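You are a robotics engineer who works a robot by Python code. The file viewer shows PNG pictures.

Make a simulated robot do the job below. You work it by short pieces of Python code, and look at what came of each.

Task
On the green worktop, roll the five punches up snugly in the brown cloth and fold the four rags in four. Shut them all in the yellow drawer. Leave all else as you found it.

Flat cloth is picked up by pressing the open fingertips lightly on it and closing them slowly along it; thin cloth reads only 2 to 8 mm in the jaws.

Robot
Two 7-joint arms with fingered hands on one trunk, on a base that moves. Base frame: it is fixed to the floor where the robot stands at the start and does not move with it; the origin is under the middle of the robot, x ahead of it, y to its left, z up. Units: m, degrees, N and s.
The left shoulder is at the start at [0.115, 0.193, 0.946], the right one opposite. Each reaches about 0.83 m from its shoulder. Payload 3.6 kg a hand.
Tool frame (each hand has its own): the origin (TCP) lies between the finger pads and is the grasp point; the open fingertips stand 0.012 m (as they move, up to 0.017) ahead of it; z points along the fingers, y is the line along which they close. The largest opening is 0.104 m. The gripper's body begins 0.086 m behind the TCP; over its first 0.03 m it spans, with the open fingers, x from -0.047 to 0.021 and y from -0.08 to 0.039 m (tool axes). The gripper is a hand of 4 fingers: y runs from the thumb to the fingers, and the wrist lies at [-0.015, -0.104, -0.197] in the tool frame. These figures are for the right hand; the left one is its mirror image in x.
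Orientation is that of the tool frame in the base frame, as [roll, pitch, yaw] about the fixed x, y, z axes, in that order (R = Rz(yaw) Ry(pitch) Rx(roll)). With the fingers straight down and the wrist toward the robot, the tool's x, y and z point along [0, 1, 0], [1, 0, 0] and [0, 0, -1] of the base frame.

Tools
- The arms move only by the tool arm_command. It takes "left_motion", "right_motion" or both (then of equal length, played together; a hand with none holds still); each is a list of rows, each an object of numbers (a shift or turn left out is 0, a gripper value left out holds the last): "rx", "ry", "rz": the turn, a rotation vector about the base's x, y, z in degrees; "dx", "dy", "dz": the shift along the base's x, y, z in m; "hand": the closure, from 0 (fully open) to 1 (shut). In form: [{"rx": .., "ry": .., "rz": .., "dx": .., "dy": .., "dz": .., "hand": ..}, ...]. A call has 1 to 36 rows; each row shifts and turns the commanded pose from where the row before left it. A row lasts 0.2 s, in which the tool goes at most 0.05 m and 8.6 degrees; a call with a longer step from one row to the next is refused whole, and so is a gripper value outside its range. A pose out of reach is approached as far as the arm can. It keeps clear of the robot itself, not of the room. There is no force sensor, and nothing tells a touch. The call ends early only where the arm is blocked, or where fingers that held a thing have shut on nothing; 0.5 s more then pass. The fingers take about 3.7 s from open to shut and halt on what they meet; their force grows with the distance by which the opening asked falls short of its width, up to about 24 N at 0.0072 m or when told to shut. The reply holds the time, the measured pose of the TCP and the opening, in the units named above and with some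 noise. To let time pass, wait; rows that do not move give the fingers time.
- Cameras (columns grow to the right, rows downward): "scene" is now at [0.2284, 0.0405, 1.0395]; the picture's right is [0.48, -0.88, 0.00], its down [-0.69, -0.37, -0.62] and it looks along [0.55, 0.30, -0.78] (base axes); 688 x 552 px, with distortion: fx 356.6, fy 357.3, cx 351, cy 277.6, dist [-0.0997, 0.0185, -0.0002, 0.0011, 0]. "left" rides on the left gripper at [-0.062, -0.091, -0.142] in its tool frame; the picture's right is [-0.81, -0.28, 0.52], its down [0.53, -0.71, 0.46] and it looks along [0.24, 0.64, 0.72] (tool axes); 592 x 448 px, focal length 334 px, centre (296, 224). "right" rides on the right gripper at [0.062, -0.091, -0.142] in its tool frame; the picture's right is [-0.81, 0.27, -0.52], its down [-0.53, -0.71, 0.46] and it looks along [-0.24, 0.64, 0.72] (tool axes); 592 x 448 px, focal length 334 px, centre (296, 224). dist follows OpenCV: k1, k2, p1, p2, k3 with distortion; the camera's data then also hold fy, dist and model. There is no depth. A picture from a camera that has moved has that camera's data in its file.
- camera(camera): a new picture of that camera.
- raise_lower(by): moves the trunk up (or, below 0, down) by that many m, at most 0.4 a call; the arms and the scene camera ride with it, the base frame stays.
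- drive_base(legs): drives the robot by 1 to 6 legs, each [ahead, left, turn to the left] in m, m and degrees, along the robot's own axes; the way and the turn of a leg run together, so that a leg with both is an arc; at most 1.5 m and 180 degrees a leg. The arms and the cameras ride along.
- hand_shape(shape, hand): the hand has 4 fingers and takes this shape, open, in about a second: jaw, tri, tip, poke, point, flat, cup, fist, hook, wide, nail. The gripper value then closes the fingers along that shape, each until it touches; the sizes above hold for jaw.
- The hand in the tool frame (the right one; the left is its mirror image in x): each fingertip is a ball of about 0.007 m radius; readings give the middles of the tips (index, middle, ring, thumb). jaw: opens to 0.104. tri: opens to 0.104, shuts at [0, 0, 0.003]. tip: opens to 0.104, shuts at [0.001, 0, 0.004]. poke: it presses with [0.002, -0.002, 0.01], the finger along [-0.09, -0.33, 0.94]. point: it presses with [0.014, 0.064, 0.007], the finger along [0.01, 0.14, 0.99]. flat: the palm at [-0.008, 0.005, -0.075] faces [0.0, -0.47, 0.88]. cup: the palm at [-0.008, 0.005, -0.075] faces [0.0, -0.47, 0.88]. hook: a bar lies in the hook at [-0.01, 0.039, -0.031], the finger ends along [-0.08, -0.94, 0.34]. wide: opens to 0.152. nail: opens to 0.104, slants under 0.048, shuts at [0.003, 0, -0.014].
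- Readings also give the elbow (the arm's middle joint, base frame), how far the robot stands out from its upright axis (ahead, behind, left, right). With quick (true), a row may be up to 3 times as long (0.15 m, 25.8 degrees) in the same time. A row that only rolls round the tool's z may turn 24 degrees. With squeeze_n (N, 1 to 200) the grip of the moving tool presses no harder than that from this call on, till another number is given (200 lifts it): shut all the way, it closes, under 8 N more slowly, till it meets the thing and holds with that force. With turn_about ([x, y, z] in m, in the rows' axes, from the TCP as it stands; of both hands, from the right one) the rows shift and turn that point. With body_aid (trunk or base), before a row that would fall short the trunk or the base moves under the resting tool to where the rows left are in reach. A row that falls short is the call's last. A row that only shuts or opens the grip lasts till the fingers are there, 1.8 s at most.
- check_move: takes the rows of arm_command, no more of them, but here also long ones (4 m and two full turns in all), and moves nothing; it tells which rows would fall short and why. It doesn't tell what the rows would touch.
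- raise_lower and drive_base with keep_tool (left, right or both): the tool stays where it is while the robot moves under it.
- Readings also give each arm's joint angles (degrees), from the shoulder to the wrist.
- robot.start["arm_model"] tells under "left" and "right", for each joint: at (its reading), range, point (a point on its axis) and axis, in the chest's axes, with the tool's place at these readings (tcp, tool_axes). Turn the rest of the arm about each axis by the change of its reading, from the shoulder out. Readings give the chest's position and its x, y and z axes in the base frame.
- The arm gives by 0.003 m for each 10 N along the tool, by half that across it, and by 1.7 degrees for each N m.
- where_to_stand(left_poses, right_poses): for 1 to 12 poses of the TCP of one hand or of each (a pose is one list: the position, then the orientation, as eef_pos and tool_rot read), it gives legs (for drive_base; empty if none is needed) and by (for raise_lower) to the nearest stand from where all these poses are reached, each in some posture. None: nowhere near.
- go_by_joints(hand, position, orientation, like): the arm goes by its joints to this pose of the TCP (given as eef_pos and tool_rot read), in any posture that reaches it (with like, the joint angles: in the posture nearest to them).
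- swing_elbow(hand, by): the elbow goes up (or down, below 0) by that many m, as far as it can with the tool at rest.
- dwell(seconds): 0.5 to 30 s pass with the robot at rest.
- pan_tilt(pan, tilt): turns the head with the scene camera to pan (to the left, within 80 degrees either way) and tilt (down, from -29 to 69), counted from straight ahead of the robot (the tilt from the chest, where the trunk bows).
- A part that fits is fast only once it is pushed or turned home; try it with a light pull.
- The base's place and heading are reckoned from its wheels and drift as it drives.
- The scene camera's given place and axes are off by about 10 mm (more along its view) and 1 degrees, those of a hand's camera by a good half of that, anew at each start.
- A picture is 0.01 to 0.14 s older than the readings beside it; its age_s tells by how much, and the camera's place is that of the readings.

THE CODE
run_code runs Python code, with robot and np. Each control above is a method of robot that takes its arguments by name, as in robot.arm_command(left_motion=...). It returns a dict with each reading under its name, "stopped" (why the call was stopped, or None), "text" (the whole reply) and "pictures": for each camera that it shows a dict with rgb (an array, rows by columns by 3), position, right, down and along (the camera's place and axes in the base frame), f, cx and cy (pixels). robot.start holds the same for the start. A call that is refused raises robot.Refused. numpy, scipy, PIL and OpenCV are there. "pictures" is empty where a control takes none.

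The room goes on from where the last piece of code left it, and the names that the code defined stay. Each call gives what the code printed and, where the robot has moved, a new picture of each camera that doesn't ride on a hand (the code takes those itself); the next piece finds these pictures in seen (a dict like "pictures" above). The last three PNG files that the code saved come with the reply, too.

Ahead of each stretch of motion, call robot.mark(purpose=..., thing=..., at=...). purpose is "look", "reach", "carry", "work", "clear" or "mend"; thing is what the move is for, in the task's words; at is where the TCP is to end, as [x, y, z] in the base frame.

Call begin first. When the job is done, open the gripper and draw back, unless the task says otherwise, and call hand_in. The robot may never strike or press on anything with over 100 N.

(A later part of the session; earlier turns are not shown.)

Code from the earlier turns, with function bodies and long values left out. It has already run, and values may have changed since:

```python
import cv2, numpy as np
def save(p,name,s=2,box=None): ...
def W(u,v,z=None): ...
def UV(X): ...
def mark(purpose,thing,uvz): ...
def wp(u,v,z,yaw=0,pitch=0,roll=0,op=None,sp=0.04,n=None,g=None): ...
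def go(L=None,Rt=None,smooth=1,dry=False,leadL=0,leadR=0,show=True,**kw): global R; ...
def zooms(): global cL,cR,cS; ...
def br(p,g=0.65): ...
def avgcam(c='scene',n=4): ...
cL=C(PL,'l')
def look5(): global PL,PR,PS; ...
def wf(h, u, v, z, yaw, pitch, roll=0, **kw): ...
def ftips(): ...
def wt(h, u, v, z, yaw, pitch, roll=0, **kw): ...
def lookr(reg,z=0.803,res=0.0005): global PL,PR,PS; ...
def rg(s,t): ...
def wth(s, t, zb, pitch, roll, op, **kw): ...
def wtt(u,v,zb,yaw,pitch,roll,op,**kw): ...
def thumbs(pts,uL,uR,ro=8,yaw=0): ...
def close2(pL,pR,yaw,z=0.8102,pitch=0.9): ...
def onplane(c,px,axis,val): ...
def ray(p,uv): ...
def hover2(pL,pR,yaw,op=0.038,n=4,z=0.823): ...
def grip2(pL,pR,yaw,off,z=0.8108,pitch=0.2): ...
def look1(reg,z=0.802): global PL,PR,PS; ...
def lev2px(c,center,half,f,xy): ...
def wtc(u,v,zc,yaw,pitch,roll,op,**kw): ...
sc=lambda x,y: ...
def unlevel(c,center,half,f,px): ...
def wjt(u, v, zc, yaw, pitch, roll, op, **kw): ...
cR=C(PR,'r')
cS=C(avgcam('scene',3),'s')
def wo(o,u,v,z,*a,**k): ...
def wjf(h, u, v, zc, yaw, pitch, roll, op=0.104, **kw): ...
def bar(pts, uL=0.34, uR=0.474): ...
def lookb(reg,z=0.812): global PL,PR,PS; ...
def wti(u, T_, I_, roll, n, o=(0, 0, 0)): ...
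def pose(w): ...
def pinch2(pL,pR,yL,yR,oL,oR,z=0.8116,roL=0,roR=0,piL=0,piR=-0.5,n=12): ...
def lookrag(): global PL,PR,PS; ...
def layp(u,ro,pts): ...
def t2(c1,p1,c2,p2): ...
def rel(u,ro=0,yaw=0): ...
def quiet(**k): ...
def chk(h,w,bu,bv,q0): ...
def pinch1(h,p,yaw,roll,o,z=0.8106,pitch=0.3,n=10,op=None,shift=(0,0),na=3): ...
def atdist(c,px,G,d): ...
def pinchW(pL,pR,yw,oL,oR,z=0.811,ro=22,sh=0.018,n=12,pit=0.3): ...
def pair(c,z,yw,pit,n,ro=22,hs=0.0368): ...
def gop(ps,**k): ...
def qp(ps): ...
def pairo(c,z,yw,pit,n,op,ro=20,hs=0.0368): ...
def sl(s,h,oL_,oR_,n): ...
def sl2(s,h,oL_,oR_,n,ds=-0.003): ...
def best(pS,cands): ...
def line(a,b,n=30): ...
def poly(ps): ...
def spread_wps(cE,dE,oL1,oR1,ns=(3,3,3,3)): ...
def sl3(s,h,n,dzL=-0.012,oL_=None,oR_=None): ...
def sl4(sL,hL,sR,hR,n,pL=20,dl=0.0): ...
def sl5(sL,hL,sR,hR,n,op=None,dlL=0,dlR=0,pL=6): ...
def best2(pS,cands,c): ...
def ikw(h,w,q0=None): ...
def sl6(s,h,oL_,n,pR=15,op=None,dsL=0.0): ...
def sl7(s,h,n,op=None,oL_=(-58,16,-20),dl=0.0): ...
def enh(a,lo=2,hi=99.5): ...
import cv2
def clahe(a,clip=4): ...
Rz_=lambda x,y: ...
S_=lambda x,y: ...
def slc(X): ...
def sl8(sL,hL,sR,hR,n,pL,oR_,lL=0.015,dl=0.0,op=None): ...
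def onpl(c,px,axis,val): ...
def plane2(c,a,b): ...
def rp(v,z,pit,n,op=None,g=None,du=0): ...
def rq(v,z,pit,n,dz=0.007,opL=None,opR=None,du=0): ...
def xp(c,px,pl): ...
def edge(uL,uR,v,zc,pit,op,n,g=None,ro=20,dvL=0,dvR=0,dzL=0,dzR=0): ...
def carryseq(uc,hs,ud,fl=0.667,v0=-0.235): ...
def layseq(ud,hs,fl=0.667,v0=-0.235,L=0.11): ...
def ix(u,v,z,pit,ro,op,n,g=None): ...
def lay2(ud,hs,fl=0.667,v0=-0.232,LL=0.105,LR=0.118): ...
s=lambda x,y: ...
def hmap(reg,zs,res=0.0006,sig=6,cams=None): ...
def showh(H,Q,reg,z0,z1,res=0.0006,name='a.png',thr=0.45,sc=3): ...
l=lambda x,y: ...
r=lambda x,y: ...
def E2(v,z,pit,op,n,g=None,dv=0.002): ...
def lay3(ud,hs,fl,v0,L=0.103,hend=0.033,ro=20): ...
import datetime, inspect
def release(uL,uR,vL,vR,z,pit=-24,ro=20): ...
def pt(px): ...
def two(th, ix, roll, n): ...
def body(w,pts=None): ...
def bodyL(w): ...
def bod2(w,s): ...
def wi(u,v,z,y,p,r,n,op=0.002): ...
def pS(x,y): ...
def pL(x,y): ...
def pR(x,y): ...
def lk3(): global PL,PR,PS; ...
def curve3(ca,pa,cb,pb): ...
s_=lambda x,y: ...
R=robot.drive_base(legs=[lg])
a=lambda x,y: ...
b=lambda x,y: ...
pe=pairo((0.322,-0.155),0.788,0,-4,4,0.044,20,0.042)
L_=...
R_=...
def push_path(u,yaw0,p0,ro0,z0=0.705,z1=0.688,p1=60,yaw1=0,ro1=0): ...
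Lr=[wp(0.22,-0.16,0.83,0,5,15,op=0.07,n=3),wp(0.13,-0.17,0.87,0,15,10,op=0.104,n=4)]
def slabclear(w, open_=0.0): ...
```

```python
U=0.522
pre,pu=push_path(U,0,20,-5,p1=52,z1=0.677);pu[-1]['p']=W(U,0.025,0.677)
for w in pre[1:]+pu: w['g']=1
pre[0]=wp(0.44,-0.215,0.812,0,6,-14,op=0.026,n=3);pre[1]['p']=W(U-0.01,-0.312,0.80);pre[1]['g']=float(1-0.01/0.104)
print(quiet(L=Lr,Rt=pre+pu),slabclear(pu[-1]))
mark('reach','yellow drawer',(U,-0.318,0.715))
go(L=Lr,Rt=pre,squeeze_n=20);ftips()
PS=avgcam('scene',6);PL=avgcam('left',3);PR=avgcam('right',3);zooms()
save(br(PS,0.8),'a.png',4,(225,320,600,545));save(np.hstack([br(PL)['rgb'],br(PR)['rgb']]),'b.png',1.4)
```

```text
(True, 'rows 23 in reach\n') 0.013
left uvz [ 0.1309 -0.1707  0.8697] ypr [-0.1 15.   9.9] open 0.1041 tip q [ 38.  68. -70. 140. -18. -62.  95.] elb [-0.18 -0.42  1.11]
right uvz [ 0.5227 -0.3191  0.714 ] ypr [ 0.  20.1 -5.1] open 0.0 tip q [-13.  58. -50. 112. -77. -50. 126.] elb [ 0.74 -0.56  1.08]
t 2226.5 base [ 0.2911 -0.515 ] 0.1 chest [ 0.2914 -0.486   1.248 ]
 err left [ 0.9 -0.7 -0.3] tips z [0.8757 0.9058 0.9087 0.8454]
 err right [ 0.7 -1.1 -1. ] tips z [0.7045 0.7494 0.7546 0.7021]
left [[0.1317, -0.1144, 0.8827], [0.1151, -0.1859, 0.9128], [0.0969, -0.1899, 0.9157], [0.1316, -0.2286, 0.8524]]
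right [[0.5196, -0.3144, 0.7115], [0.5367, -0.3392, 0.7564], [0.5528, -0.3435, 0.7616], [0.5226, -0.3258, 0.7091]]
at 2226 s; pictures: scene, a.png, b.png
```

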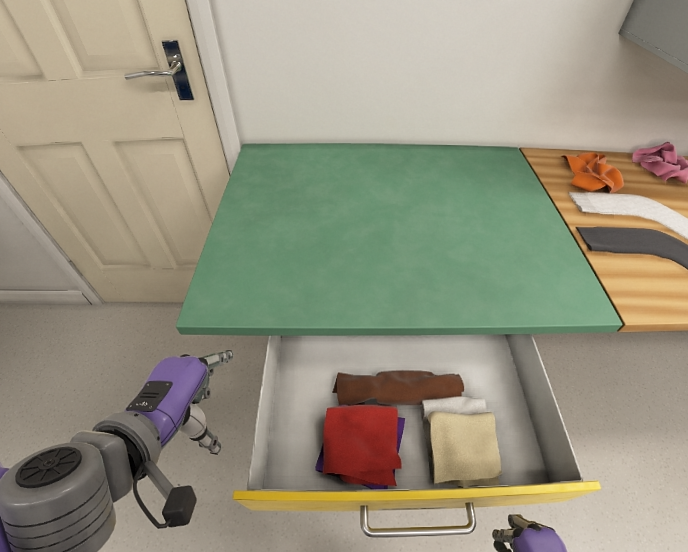

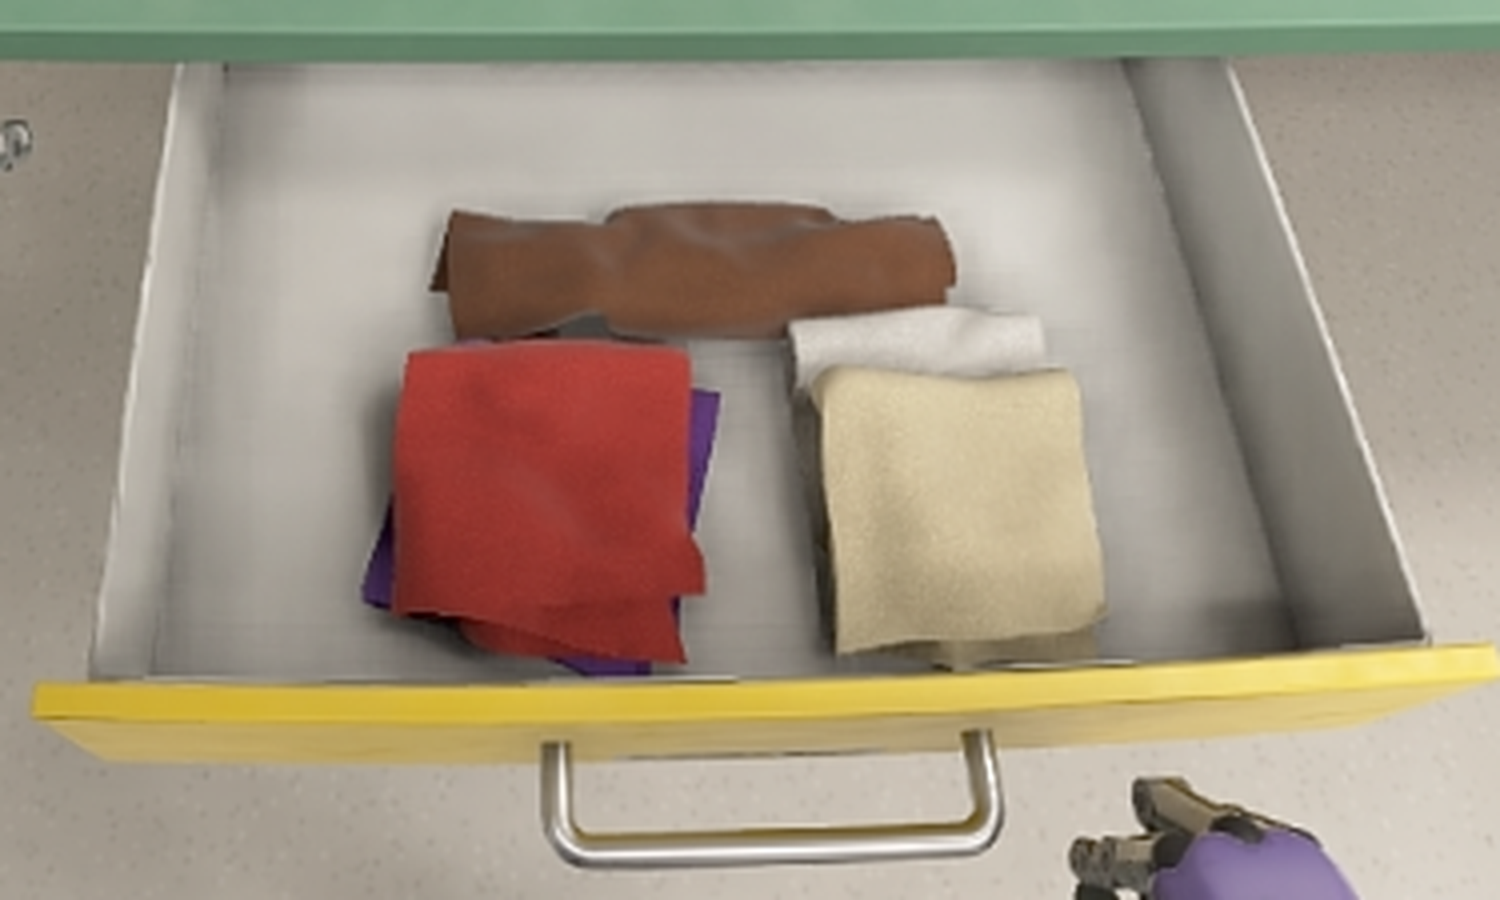

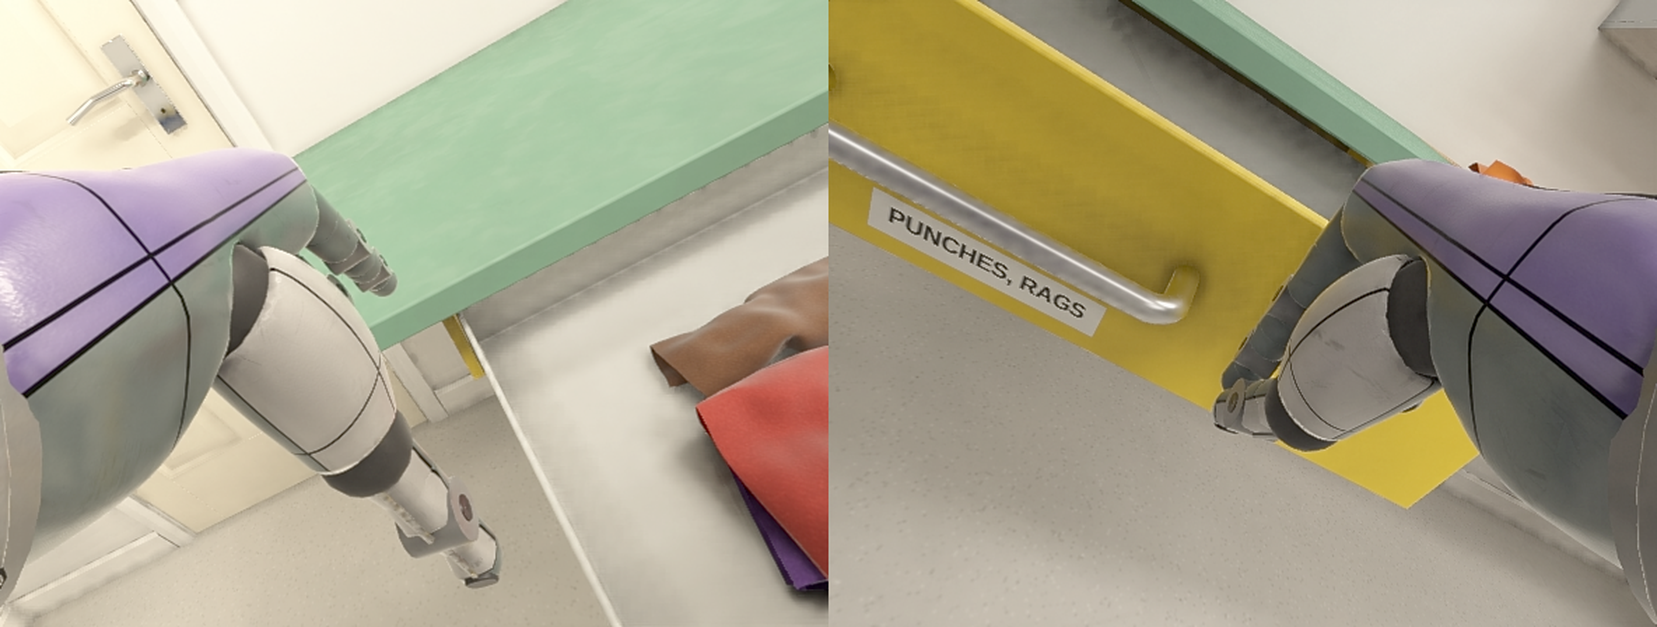

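```python
f=lambda x,y:((x-828.8)/1.4,y/1.4)
print('top edge',[onpl(cR,f(*p),2,0.768).tolist() for p in [(1000,28),(1300,215)]])
print('post',t2(cR,f(1185,275),cS,(225+980/4,320+735/4)))
for v in (-0.265,-0.272): print('bottom',[onpl(cR,f(*p),1,v).tolist() for p in [(1100,355),(1408,507)]])
print('S front top',[onpl(cS,(225+x/4,320+y/4),2,0.768).tolist() for x,y in [(40,716),(760,712),(1490,673)]])
print('slab edge',[onpl(cS,(225+x/4,320+y/4),2,0.7995).tolist() for x,y in [(40,32),(760,32),(1490,22)]])
```

```text
top edge [[0.3816, -0.27, 0.768], [0.5115, -0.2687, 0.768]]
post (array([ 0.484, -0.272,  0.719]), 0.0015)
bottom [[0.4669, -0.265, 0.6475], [0.669, -0.265, 0.6515]]
bottom [[0.4672, -0.272, 0.6538], [0.662, -0.272, 0.6576]]
S front top [[0.1431, -0.277, 0.768], [0.3935, -0.2698, 0.768], [0.6636, -0.2644, 0.768]]
slab edge [[0.0978, -0.0168, 0.7995], [0.4128, -0.0095, 0.7995], [0.7546, -0.0019, 0.7995]]
at 2226 s; pictures: none, as the robot has not moved
```

```python
def pw(v,n):
    s=float(np.clip((v+0.305)/0.325,0,1))
    w=wp(U,v,0.707+(0.678-0.707)*min(1,s*1.4),0,20+32*min(1,s*1.3),-5+5*s,n=n);w['g']=1;return w
pu=[pw(-0.297,3),pw(-0.28,2),pw(-0.23,3),pw(-0.17,3),pw(-0.11,3),pw(-0.055,3),pw(-0.012,3)]
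print(quiet(Rt=pu+[pw(0.026,5)]),[slabclear(w) for w in pu+[pw(0.026,5)]])
mark('work','yellow drawer',(U,0.02,0.678))
go(Rt=pu,squeeze_n=20);ftips()
PS=avgcam('scene',3);PL=avgcam('left',2);PR=avgcam('right',2);zooms()
save(np.hstack([br(PL)['rgb'],br(PR)['rgb']]),'b.png',1.5)
```

```text
(True, 'rows 25 in reach\n') [0.255, 0.239, 0.195, 0.144, 0.095, 0.057, 0.031, 0.012]
left uvz [ 0.1309 -0.1709  0.8698] ypr [-0.1 15.   9.9] open 0.1041 tip q [ 38.  68. -71. 140. -18. -62.  95.] elb [-0.18 -0.42  1.11]
right uvz [ 0.5225 -0.0131  0.6782] ypr [ 0.1 52.1 -0.7] open 0.0 tip q [  34.   24.  -57.   44. -111.  -54.  163.] elb [ 0.59 -0.39  0.96]
t 2231.0 base [ 0.2911 -0.515 ] 0.1 chest [ 0.2915 -0.4862  1.2484]
 err right [ 0.5 -1.1  0.2] tips z [0.6699 0.7    0.704  0.6613]
left [[0.1318, -0.1146, 0.8828], [0.1152, -0.1862, 0.9129], [0.0969, -0.1901, 0.9158], [0.1316, -0.2288, 0.8525]]
right [[0.5183, -0.0109, 0.6769], [0.532, -0.0573, 0.707], [0.5486, -0.0643, 0.711], [0.524, -0.0185, 0.6683]]
at 2231 s; pictures: scene, b.png
```

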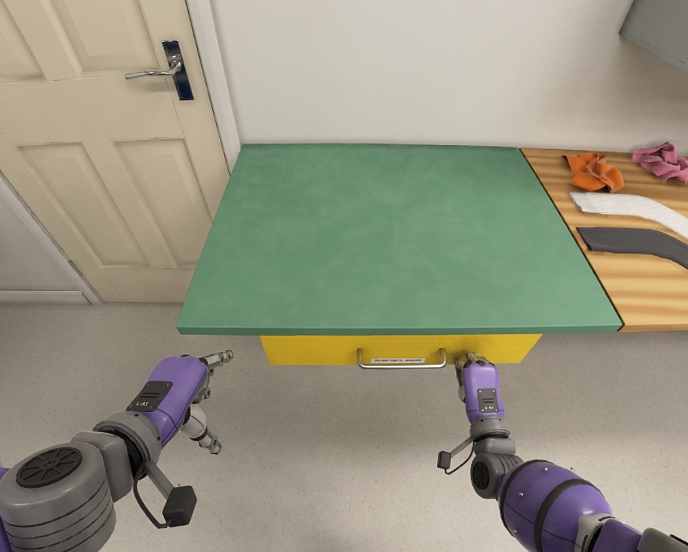

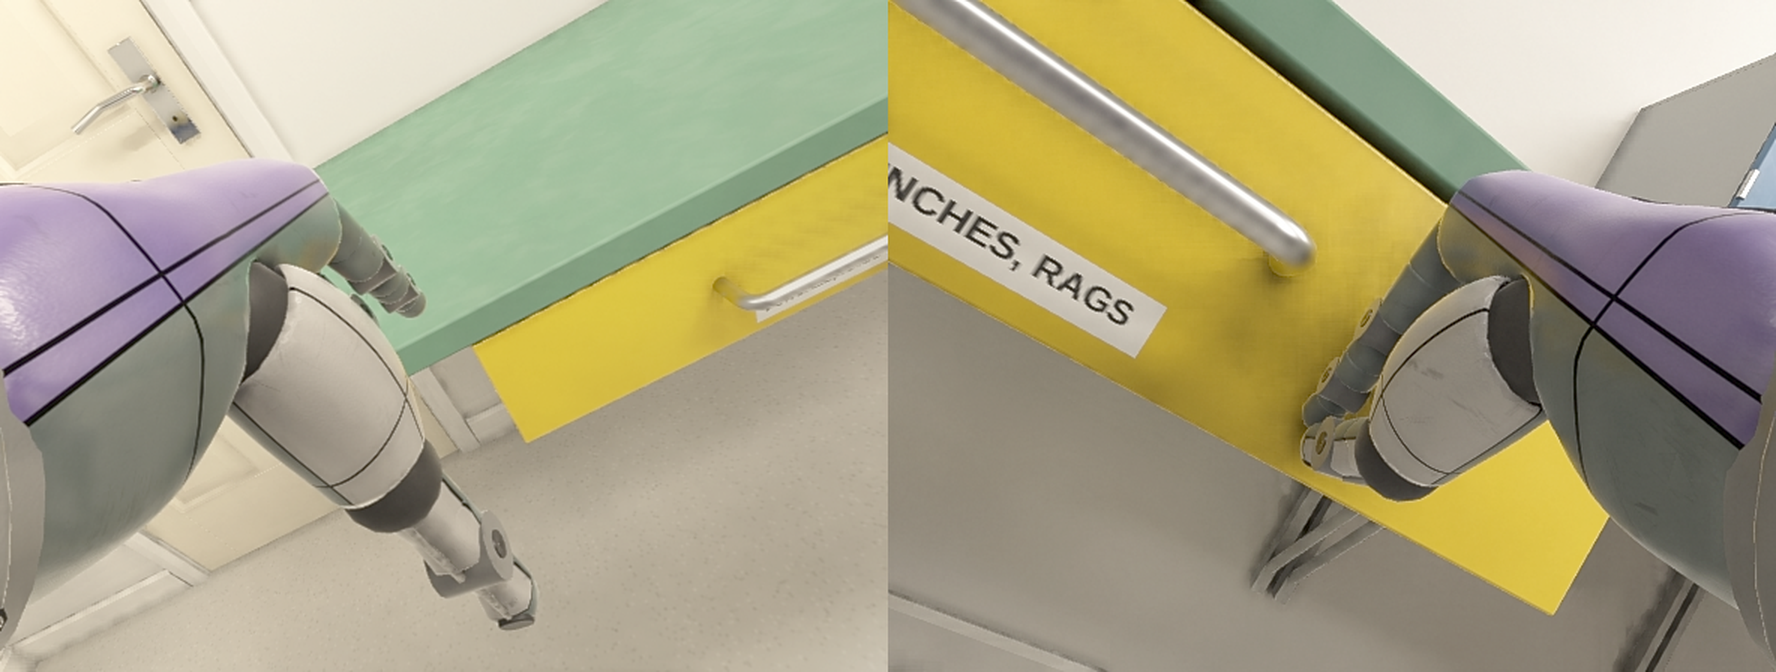

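```python
def panelv():
    return [onpl(cS,p,2,0.654).tolist() for p in PB]
print('corner',t2(cL,(527/1.5,442/1.5),cS,(270,365)))
print(quiet(Rt=[pw(0.012,3),pw(0.023,3)]))
go(Rt=[pw(0.012,3),pw(0.023,4)],smooth=0,squeeze_n=20);ftips()
PS=avgcam('scene',3);PL=avgcam('left',2);PR=avgcam('right',2);zooms()
save(np.hstack([br(PL)['rgb'],br(PR)['rgb']]),'b.png',1.5);save(PS,'a.png',4,(240,315,570,385))
```

```text
corner (array([ 0.136, -0.015,  0.657]), 0.0001)
(True, 'rows 6 in reach\n')
left uvz [ 0.1309 -0.1711  0.8699] ypr [-0.1 15.   9.9] open 0.1041 tip q [ 38.  68. -71. 140. -18. -62.  95.] elb [-0.18 -0.42  1.11]
right uvz [0.5225 0.0211 0.6783] ypr [ 0.2 52.2  0.2] open 0.0064 tip q [  40.   19.  -59.   32. -113.  -54.  168.] elb [ 0.56 -0.35  0.96]
t 2232.8 base [ 0.2911 -0.515 ] 0.1 chest [ 0.2914 -0.4864  1.2484]
 err right [ 0.5 -1.9  0.3] tips z [0.6717 0.7001 0.7042 0.6636]
left [[0.1318, -0.1148, 0.8829], [0.1152, -0.1864, 0.913], [0.097, -0.1903, 0.9159], [0.1317, -0.229, 0.8526]]
right [[0.5186, 0.0241, 0.6787], [0.5314, -0.0232, 0.7071], [0.5479, -0.0304, 0.7112], [0.5237, 0.0162, 0.6706]]
at 2233 s; pictures: scene, b.png, a.png
```

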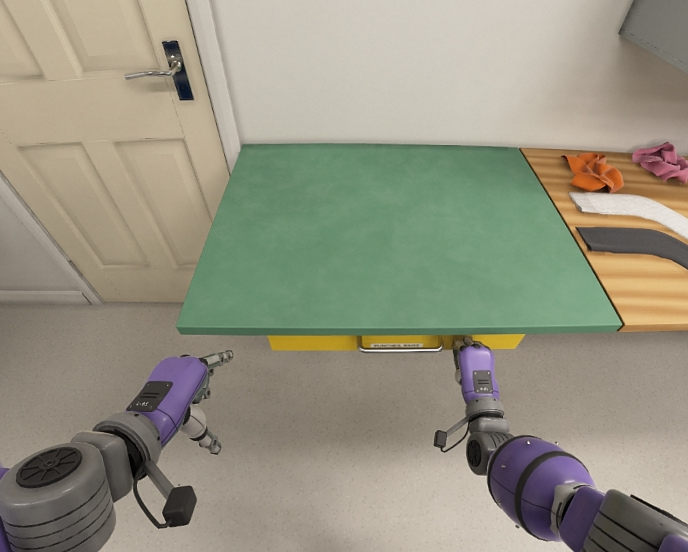

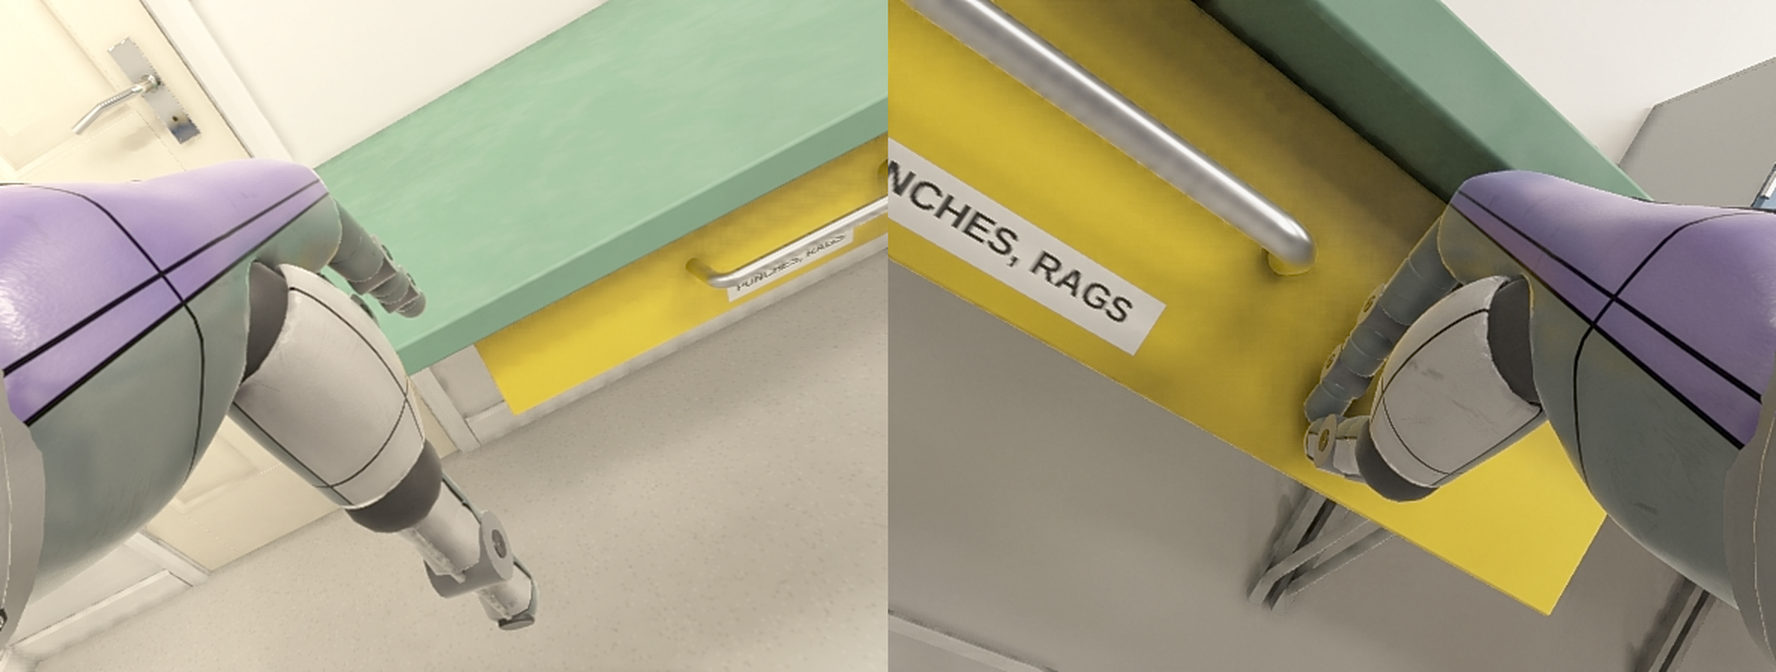

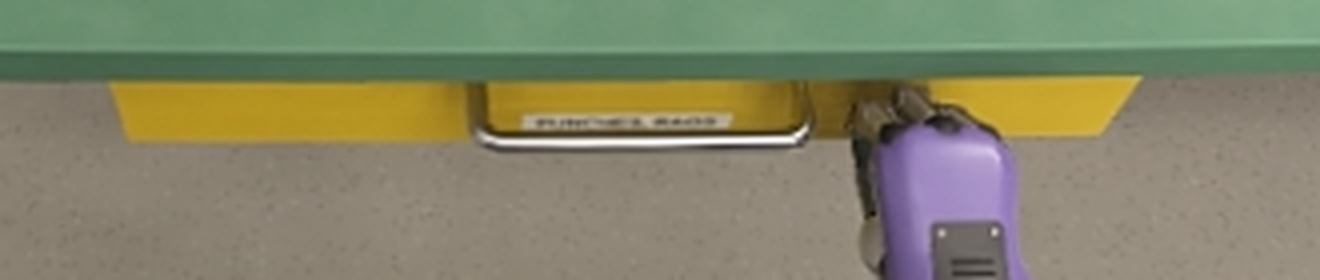

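```python
PLa=PL['rgb'].astype(float);PRa=PR['rgb'].astype(float)
w=pw(0.028,3)
print(quiet(Rt=[w]),slabclear(w))
go(Rt=[w],smooth=0,squeeze_n=20);ftips()
PS=avgcam('scene',3);PL=avgcam('left',3);PR=avgcam('right',2);zooms()
def shift(A,B,box):
    x0,y0,x1,y1=box;a=A[y0:y1,x0:x1].mean(2).astype(np.float32);b=B[y0:y1,x0:x1].mean(2).astype(np.float32)
    M=np.eye(2,3,dtype=np.float32);cc,M=cv2.findTransformECC(a,b,M,cv2.MOTION_TRANSLATION);return np.round(M[:,2],2),round(cc,3)
print('left cam: handle',shift(PLa,PL['rgb'].astype(float),(470,172,545,205)),'corner',shift(PLa,PL['rgb'].astype(float),(330,255,365,285)),'ref',shift(PLa,PL['rgb'].astype(float),(40,20,140,100)))
save(np.hstack([br(PL)['rgb'],br(PR)['rgb']]),'b.png',1.5)
```

```text
(True, 'rows 3 in reach\n') 0.012
left uvz [ 0.131  -0.1717  0.8701] ypr [-0.1 15.   9.9] open 0.1041 tip q [ 38.  68. -71. 140. -18. -62.  95.] elb [-0.18 -0.42  1.11]
right uvz [0.5235 0.0237 0.6776] ypr [ 0.3 52.2  0.2] open 0.0043 tip q [  41.   18.  -60.   30. -113.  -55.  170.] elb [ 0.56 -0.35  0.96]
t 2234.0 base [ 0.2912 -0.5151] 0.1 chest [ 0.2914 -0.4873  1.2484]
 err right [ 1.5 -4.3 -0.4] tips z [0.668  0.6994 0.7035 0.6608]
left [[0.1318, -0.1153, 0.8831], [0.1153, -0.1869, 0.9132], [0.097, -0.1909, 0.9161], [0.1317, -0.2296, 0.8528]]
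right [[0.5193, 0.0247, 0.675], [0.5325, -0.0206, 0.7064], [0.549, -0.0278, 0.7105], [0.5246, 0.0183, 0.6678]]
left cam: handle (array([-0.18,  0.01], dtype=float32), 0.994) corner (array([0.09, 0.29], dtype=float32), 0.95) ref (array([0.24, 0.3 ], dtype=float32), 0.959)
at 2234 s; pictures: scene, b.png
```

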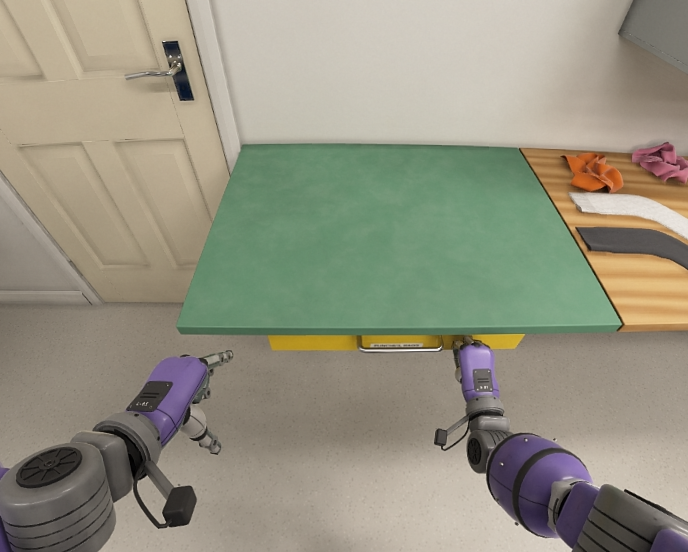

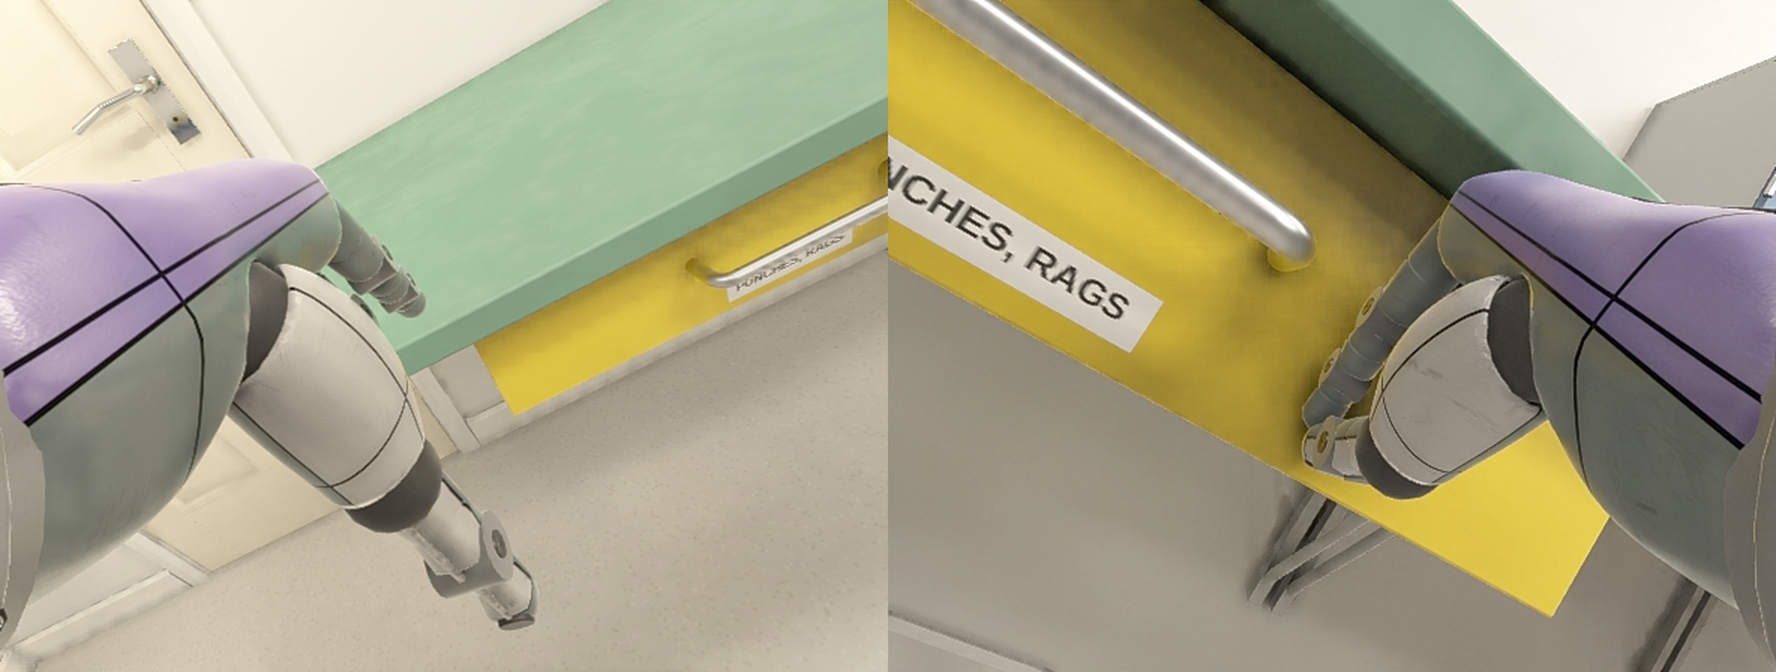

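```python
ws=[wp(U,0.0,0.678,0,52,0,n=2,g=1),wp(U,-0.07,0.685,0,48,0,n=3,op=0.012),wp(0.515,-0.14,0.75,0,34,-4,n=4,op=0.05),wp(0.50,-0.18,0.85,0,18,-8,n=6,op=0.104)]
print(quiet(Rt=ws))
mark('clear','yellow drawer',(0.50,-0.18,0.85))
go(Rt=ws);ftips()
PLb=PL['rgb'].astype(float)
PS=avgcam('scene',4);PL=avgcam('left',3);PR=avgcam('right',2);zooms()
print('handle shift',shift(PLb,PL['rgb'].astype(float),(470,172,545,205)),'ref',shift(PLb,PL['rgb'].astype(float),(40,20,140,100)))
save(PS,'a.png',2);save(np.hstack([br(PL)['rgb'],br(PR)['rgb']]),'b.png',1.5)
```

```text
(True, 'rows 15 in reach\n')
left uvz [ 0.131  -0.171   0.8697] ypr [-0.1 15.   9.9] open 0.1041 tip q [ 38.  68. -71. 140. -18. -62.  95.] elb [-0.18 -0.42  1.11]
right uvz [ 0.5008 -0.1805  0.8499] ypr [ 0.2 18.  -8.1] open 0.0954 tip q [  5.  70. -41. 136. -28. -50.  94.] elb [ 0.77 -0.48  1.11]
t 2237.5 base [ 0.2911 -0.515 ] 0.1 chest [ 0.2915 -0.4862  1.2484]
 err right [ 0.8 -0.5 -0.1] tips z [0.8573 0.8849 0.8888 0.823 ]
left [[0.1319, -0.1146, 0.8827], [0.1153, -0.1862, 0.9128], [0.097, -0.1901, 0.9157], [0.1317, -0.2288, 0.8524]]
right [[0.5002, -0.1283, 0.8643], [0.5162, -0.1969, 0.8919], [0.5336, -0.2025, 0.8958], [0.5008, -0.2355, 0.83]]
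handle shift (array([ 0.27, -0.09], dtype=float32), 0.976) ref (array([-0.44, -0.42], dtype=float32), 0.885)
at 2238 s; pictures: scene, a.png, b.png
```

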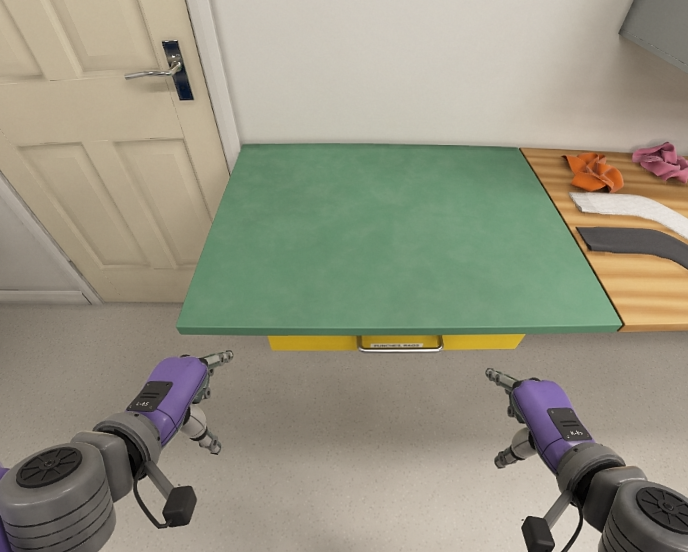

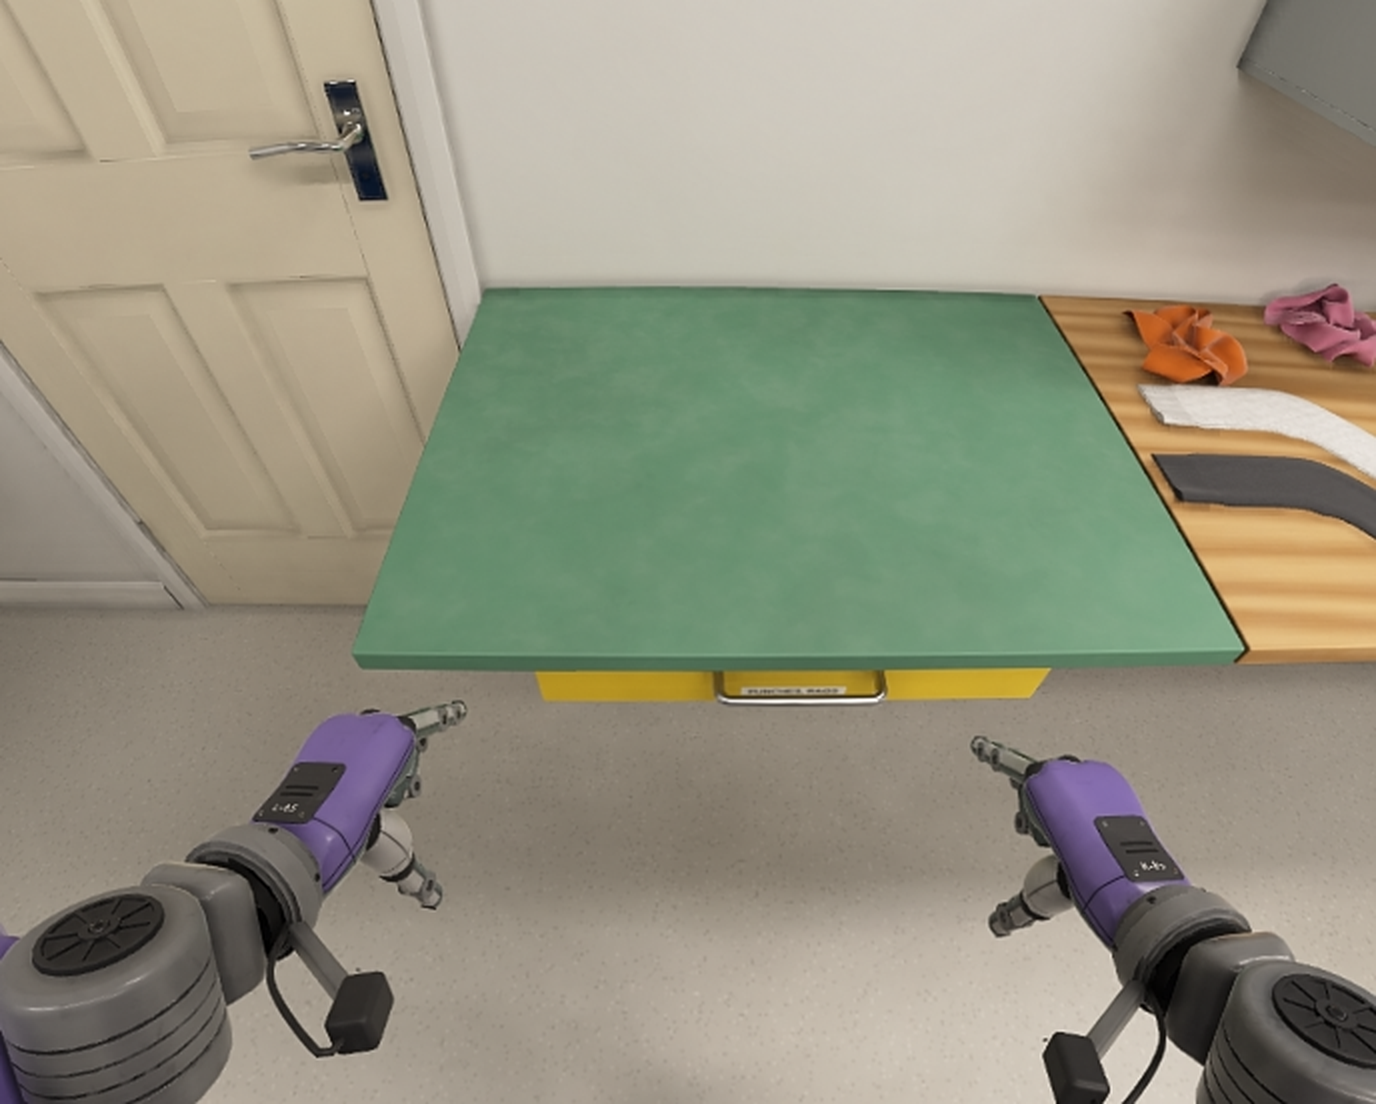

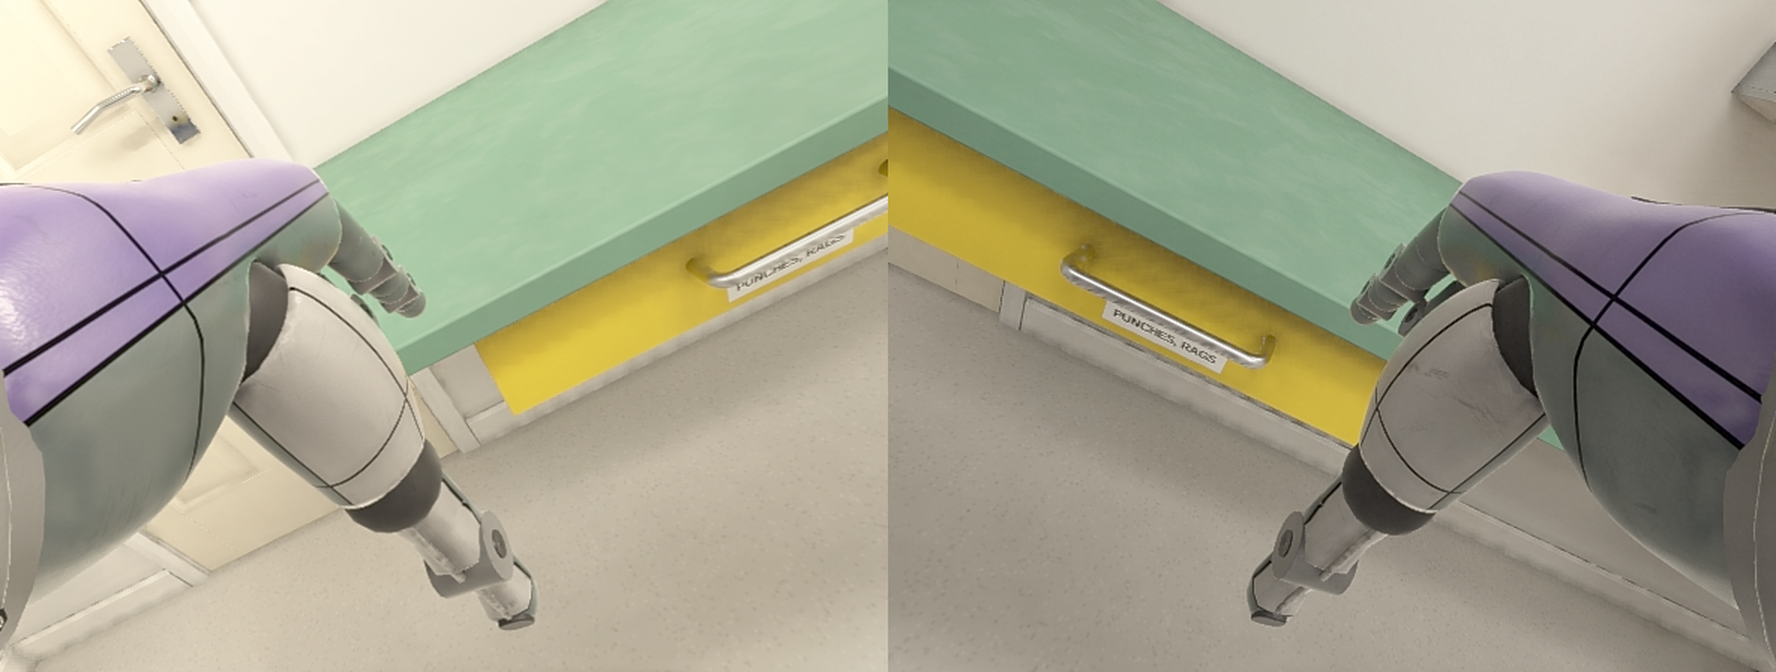

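Request:
hand_in()

```text
Handed in.
```

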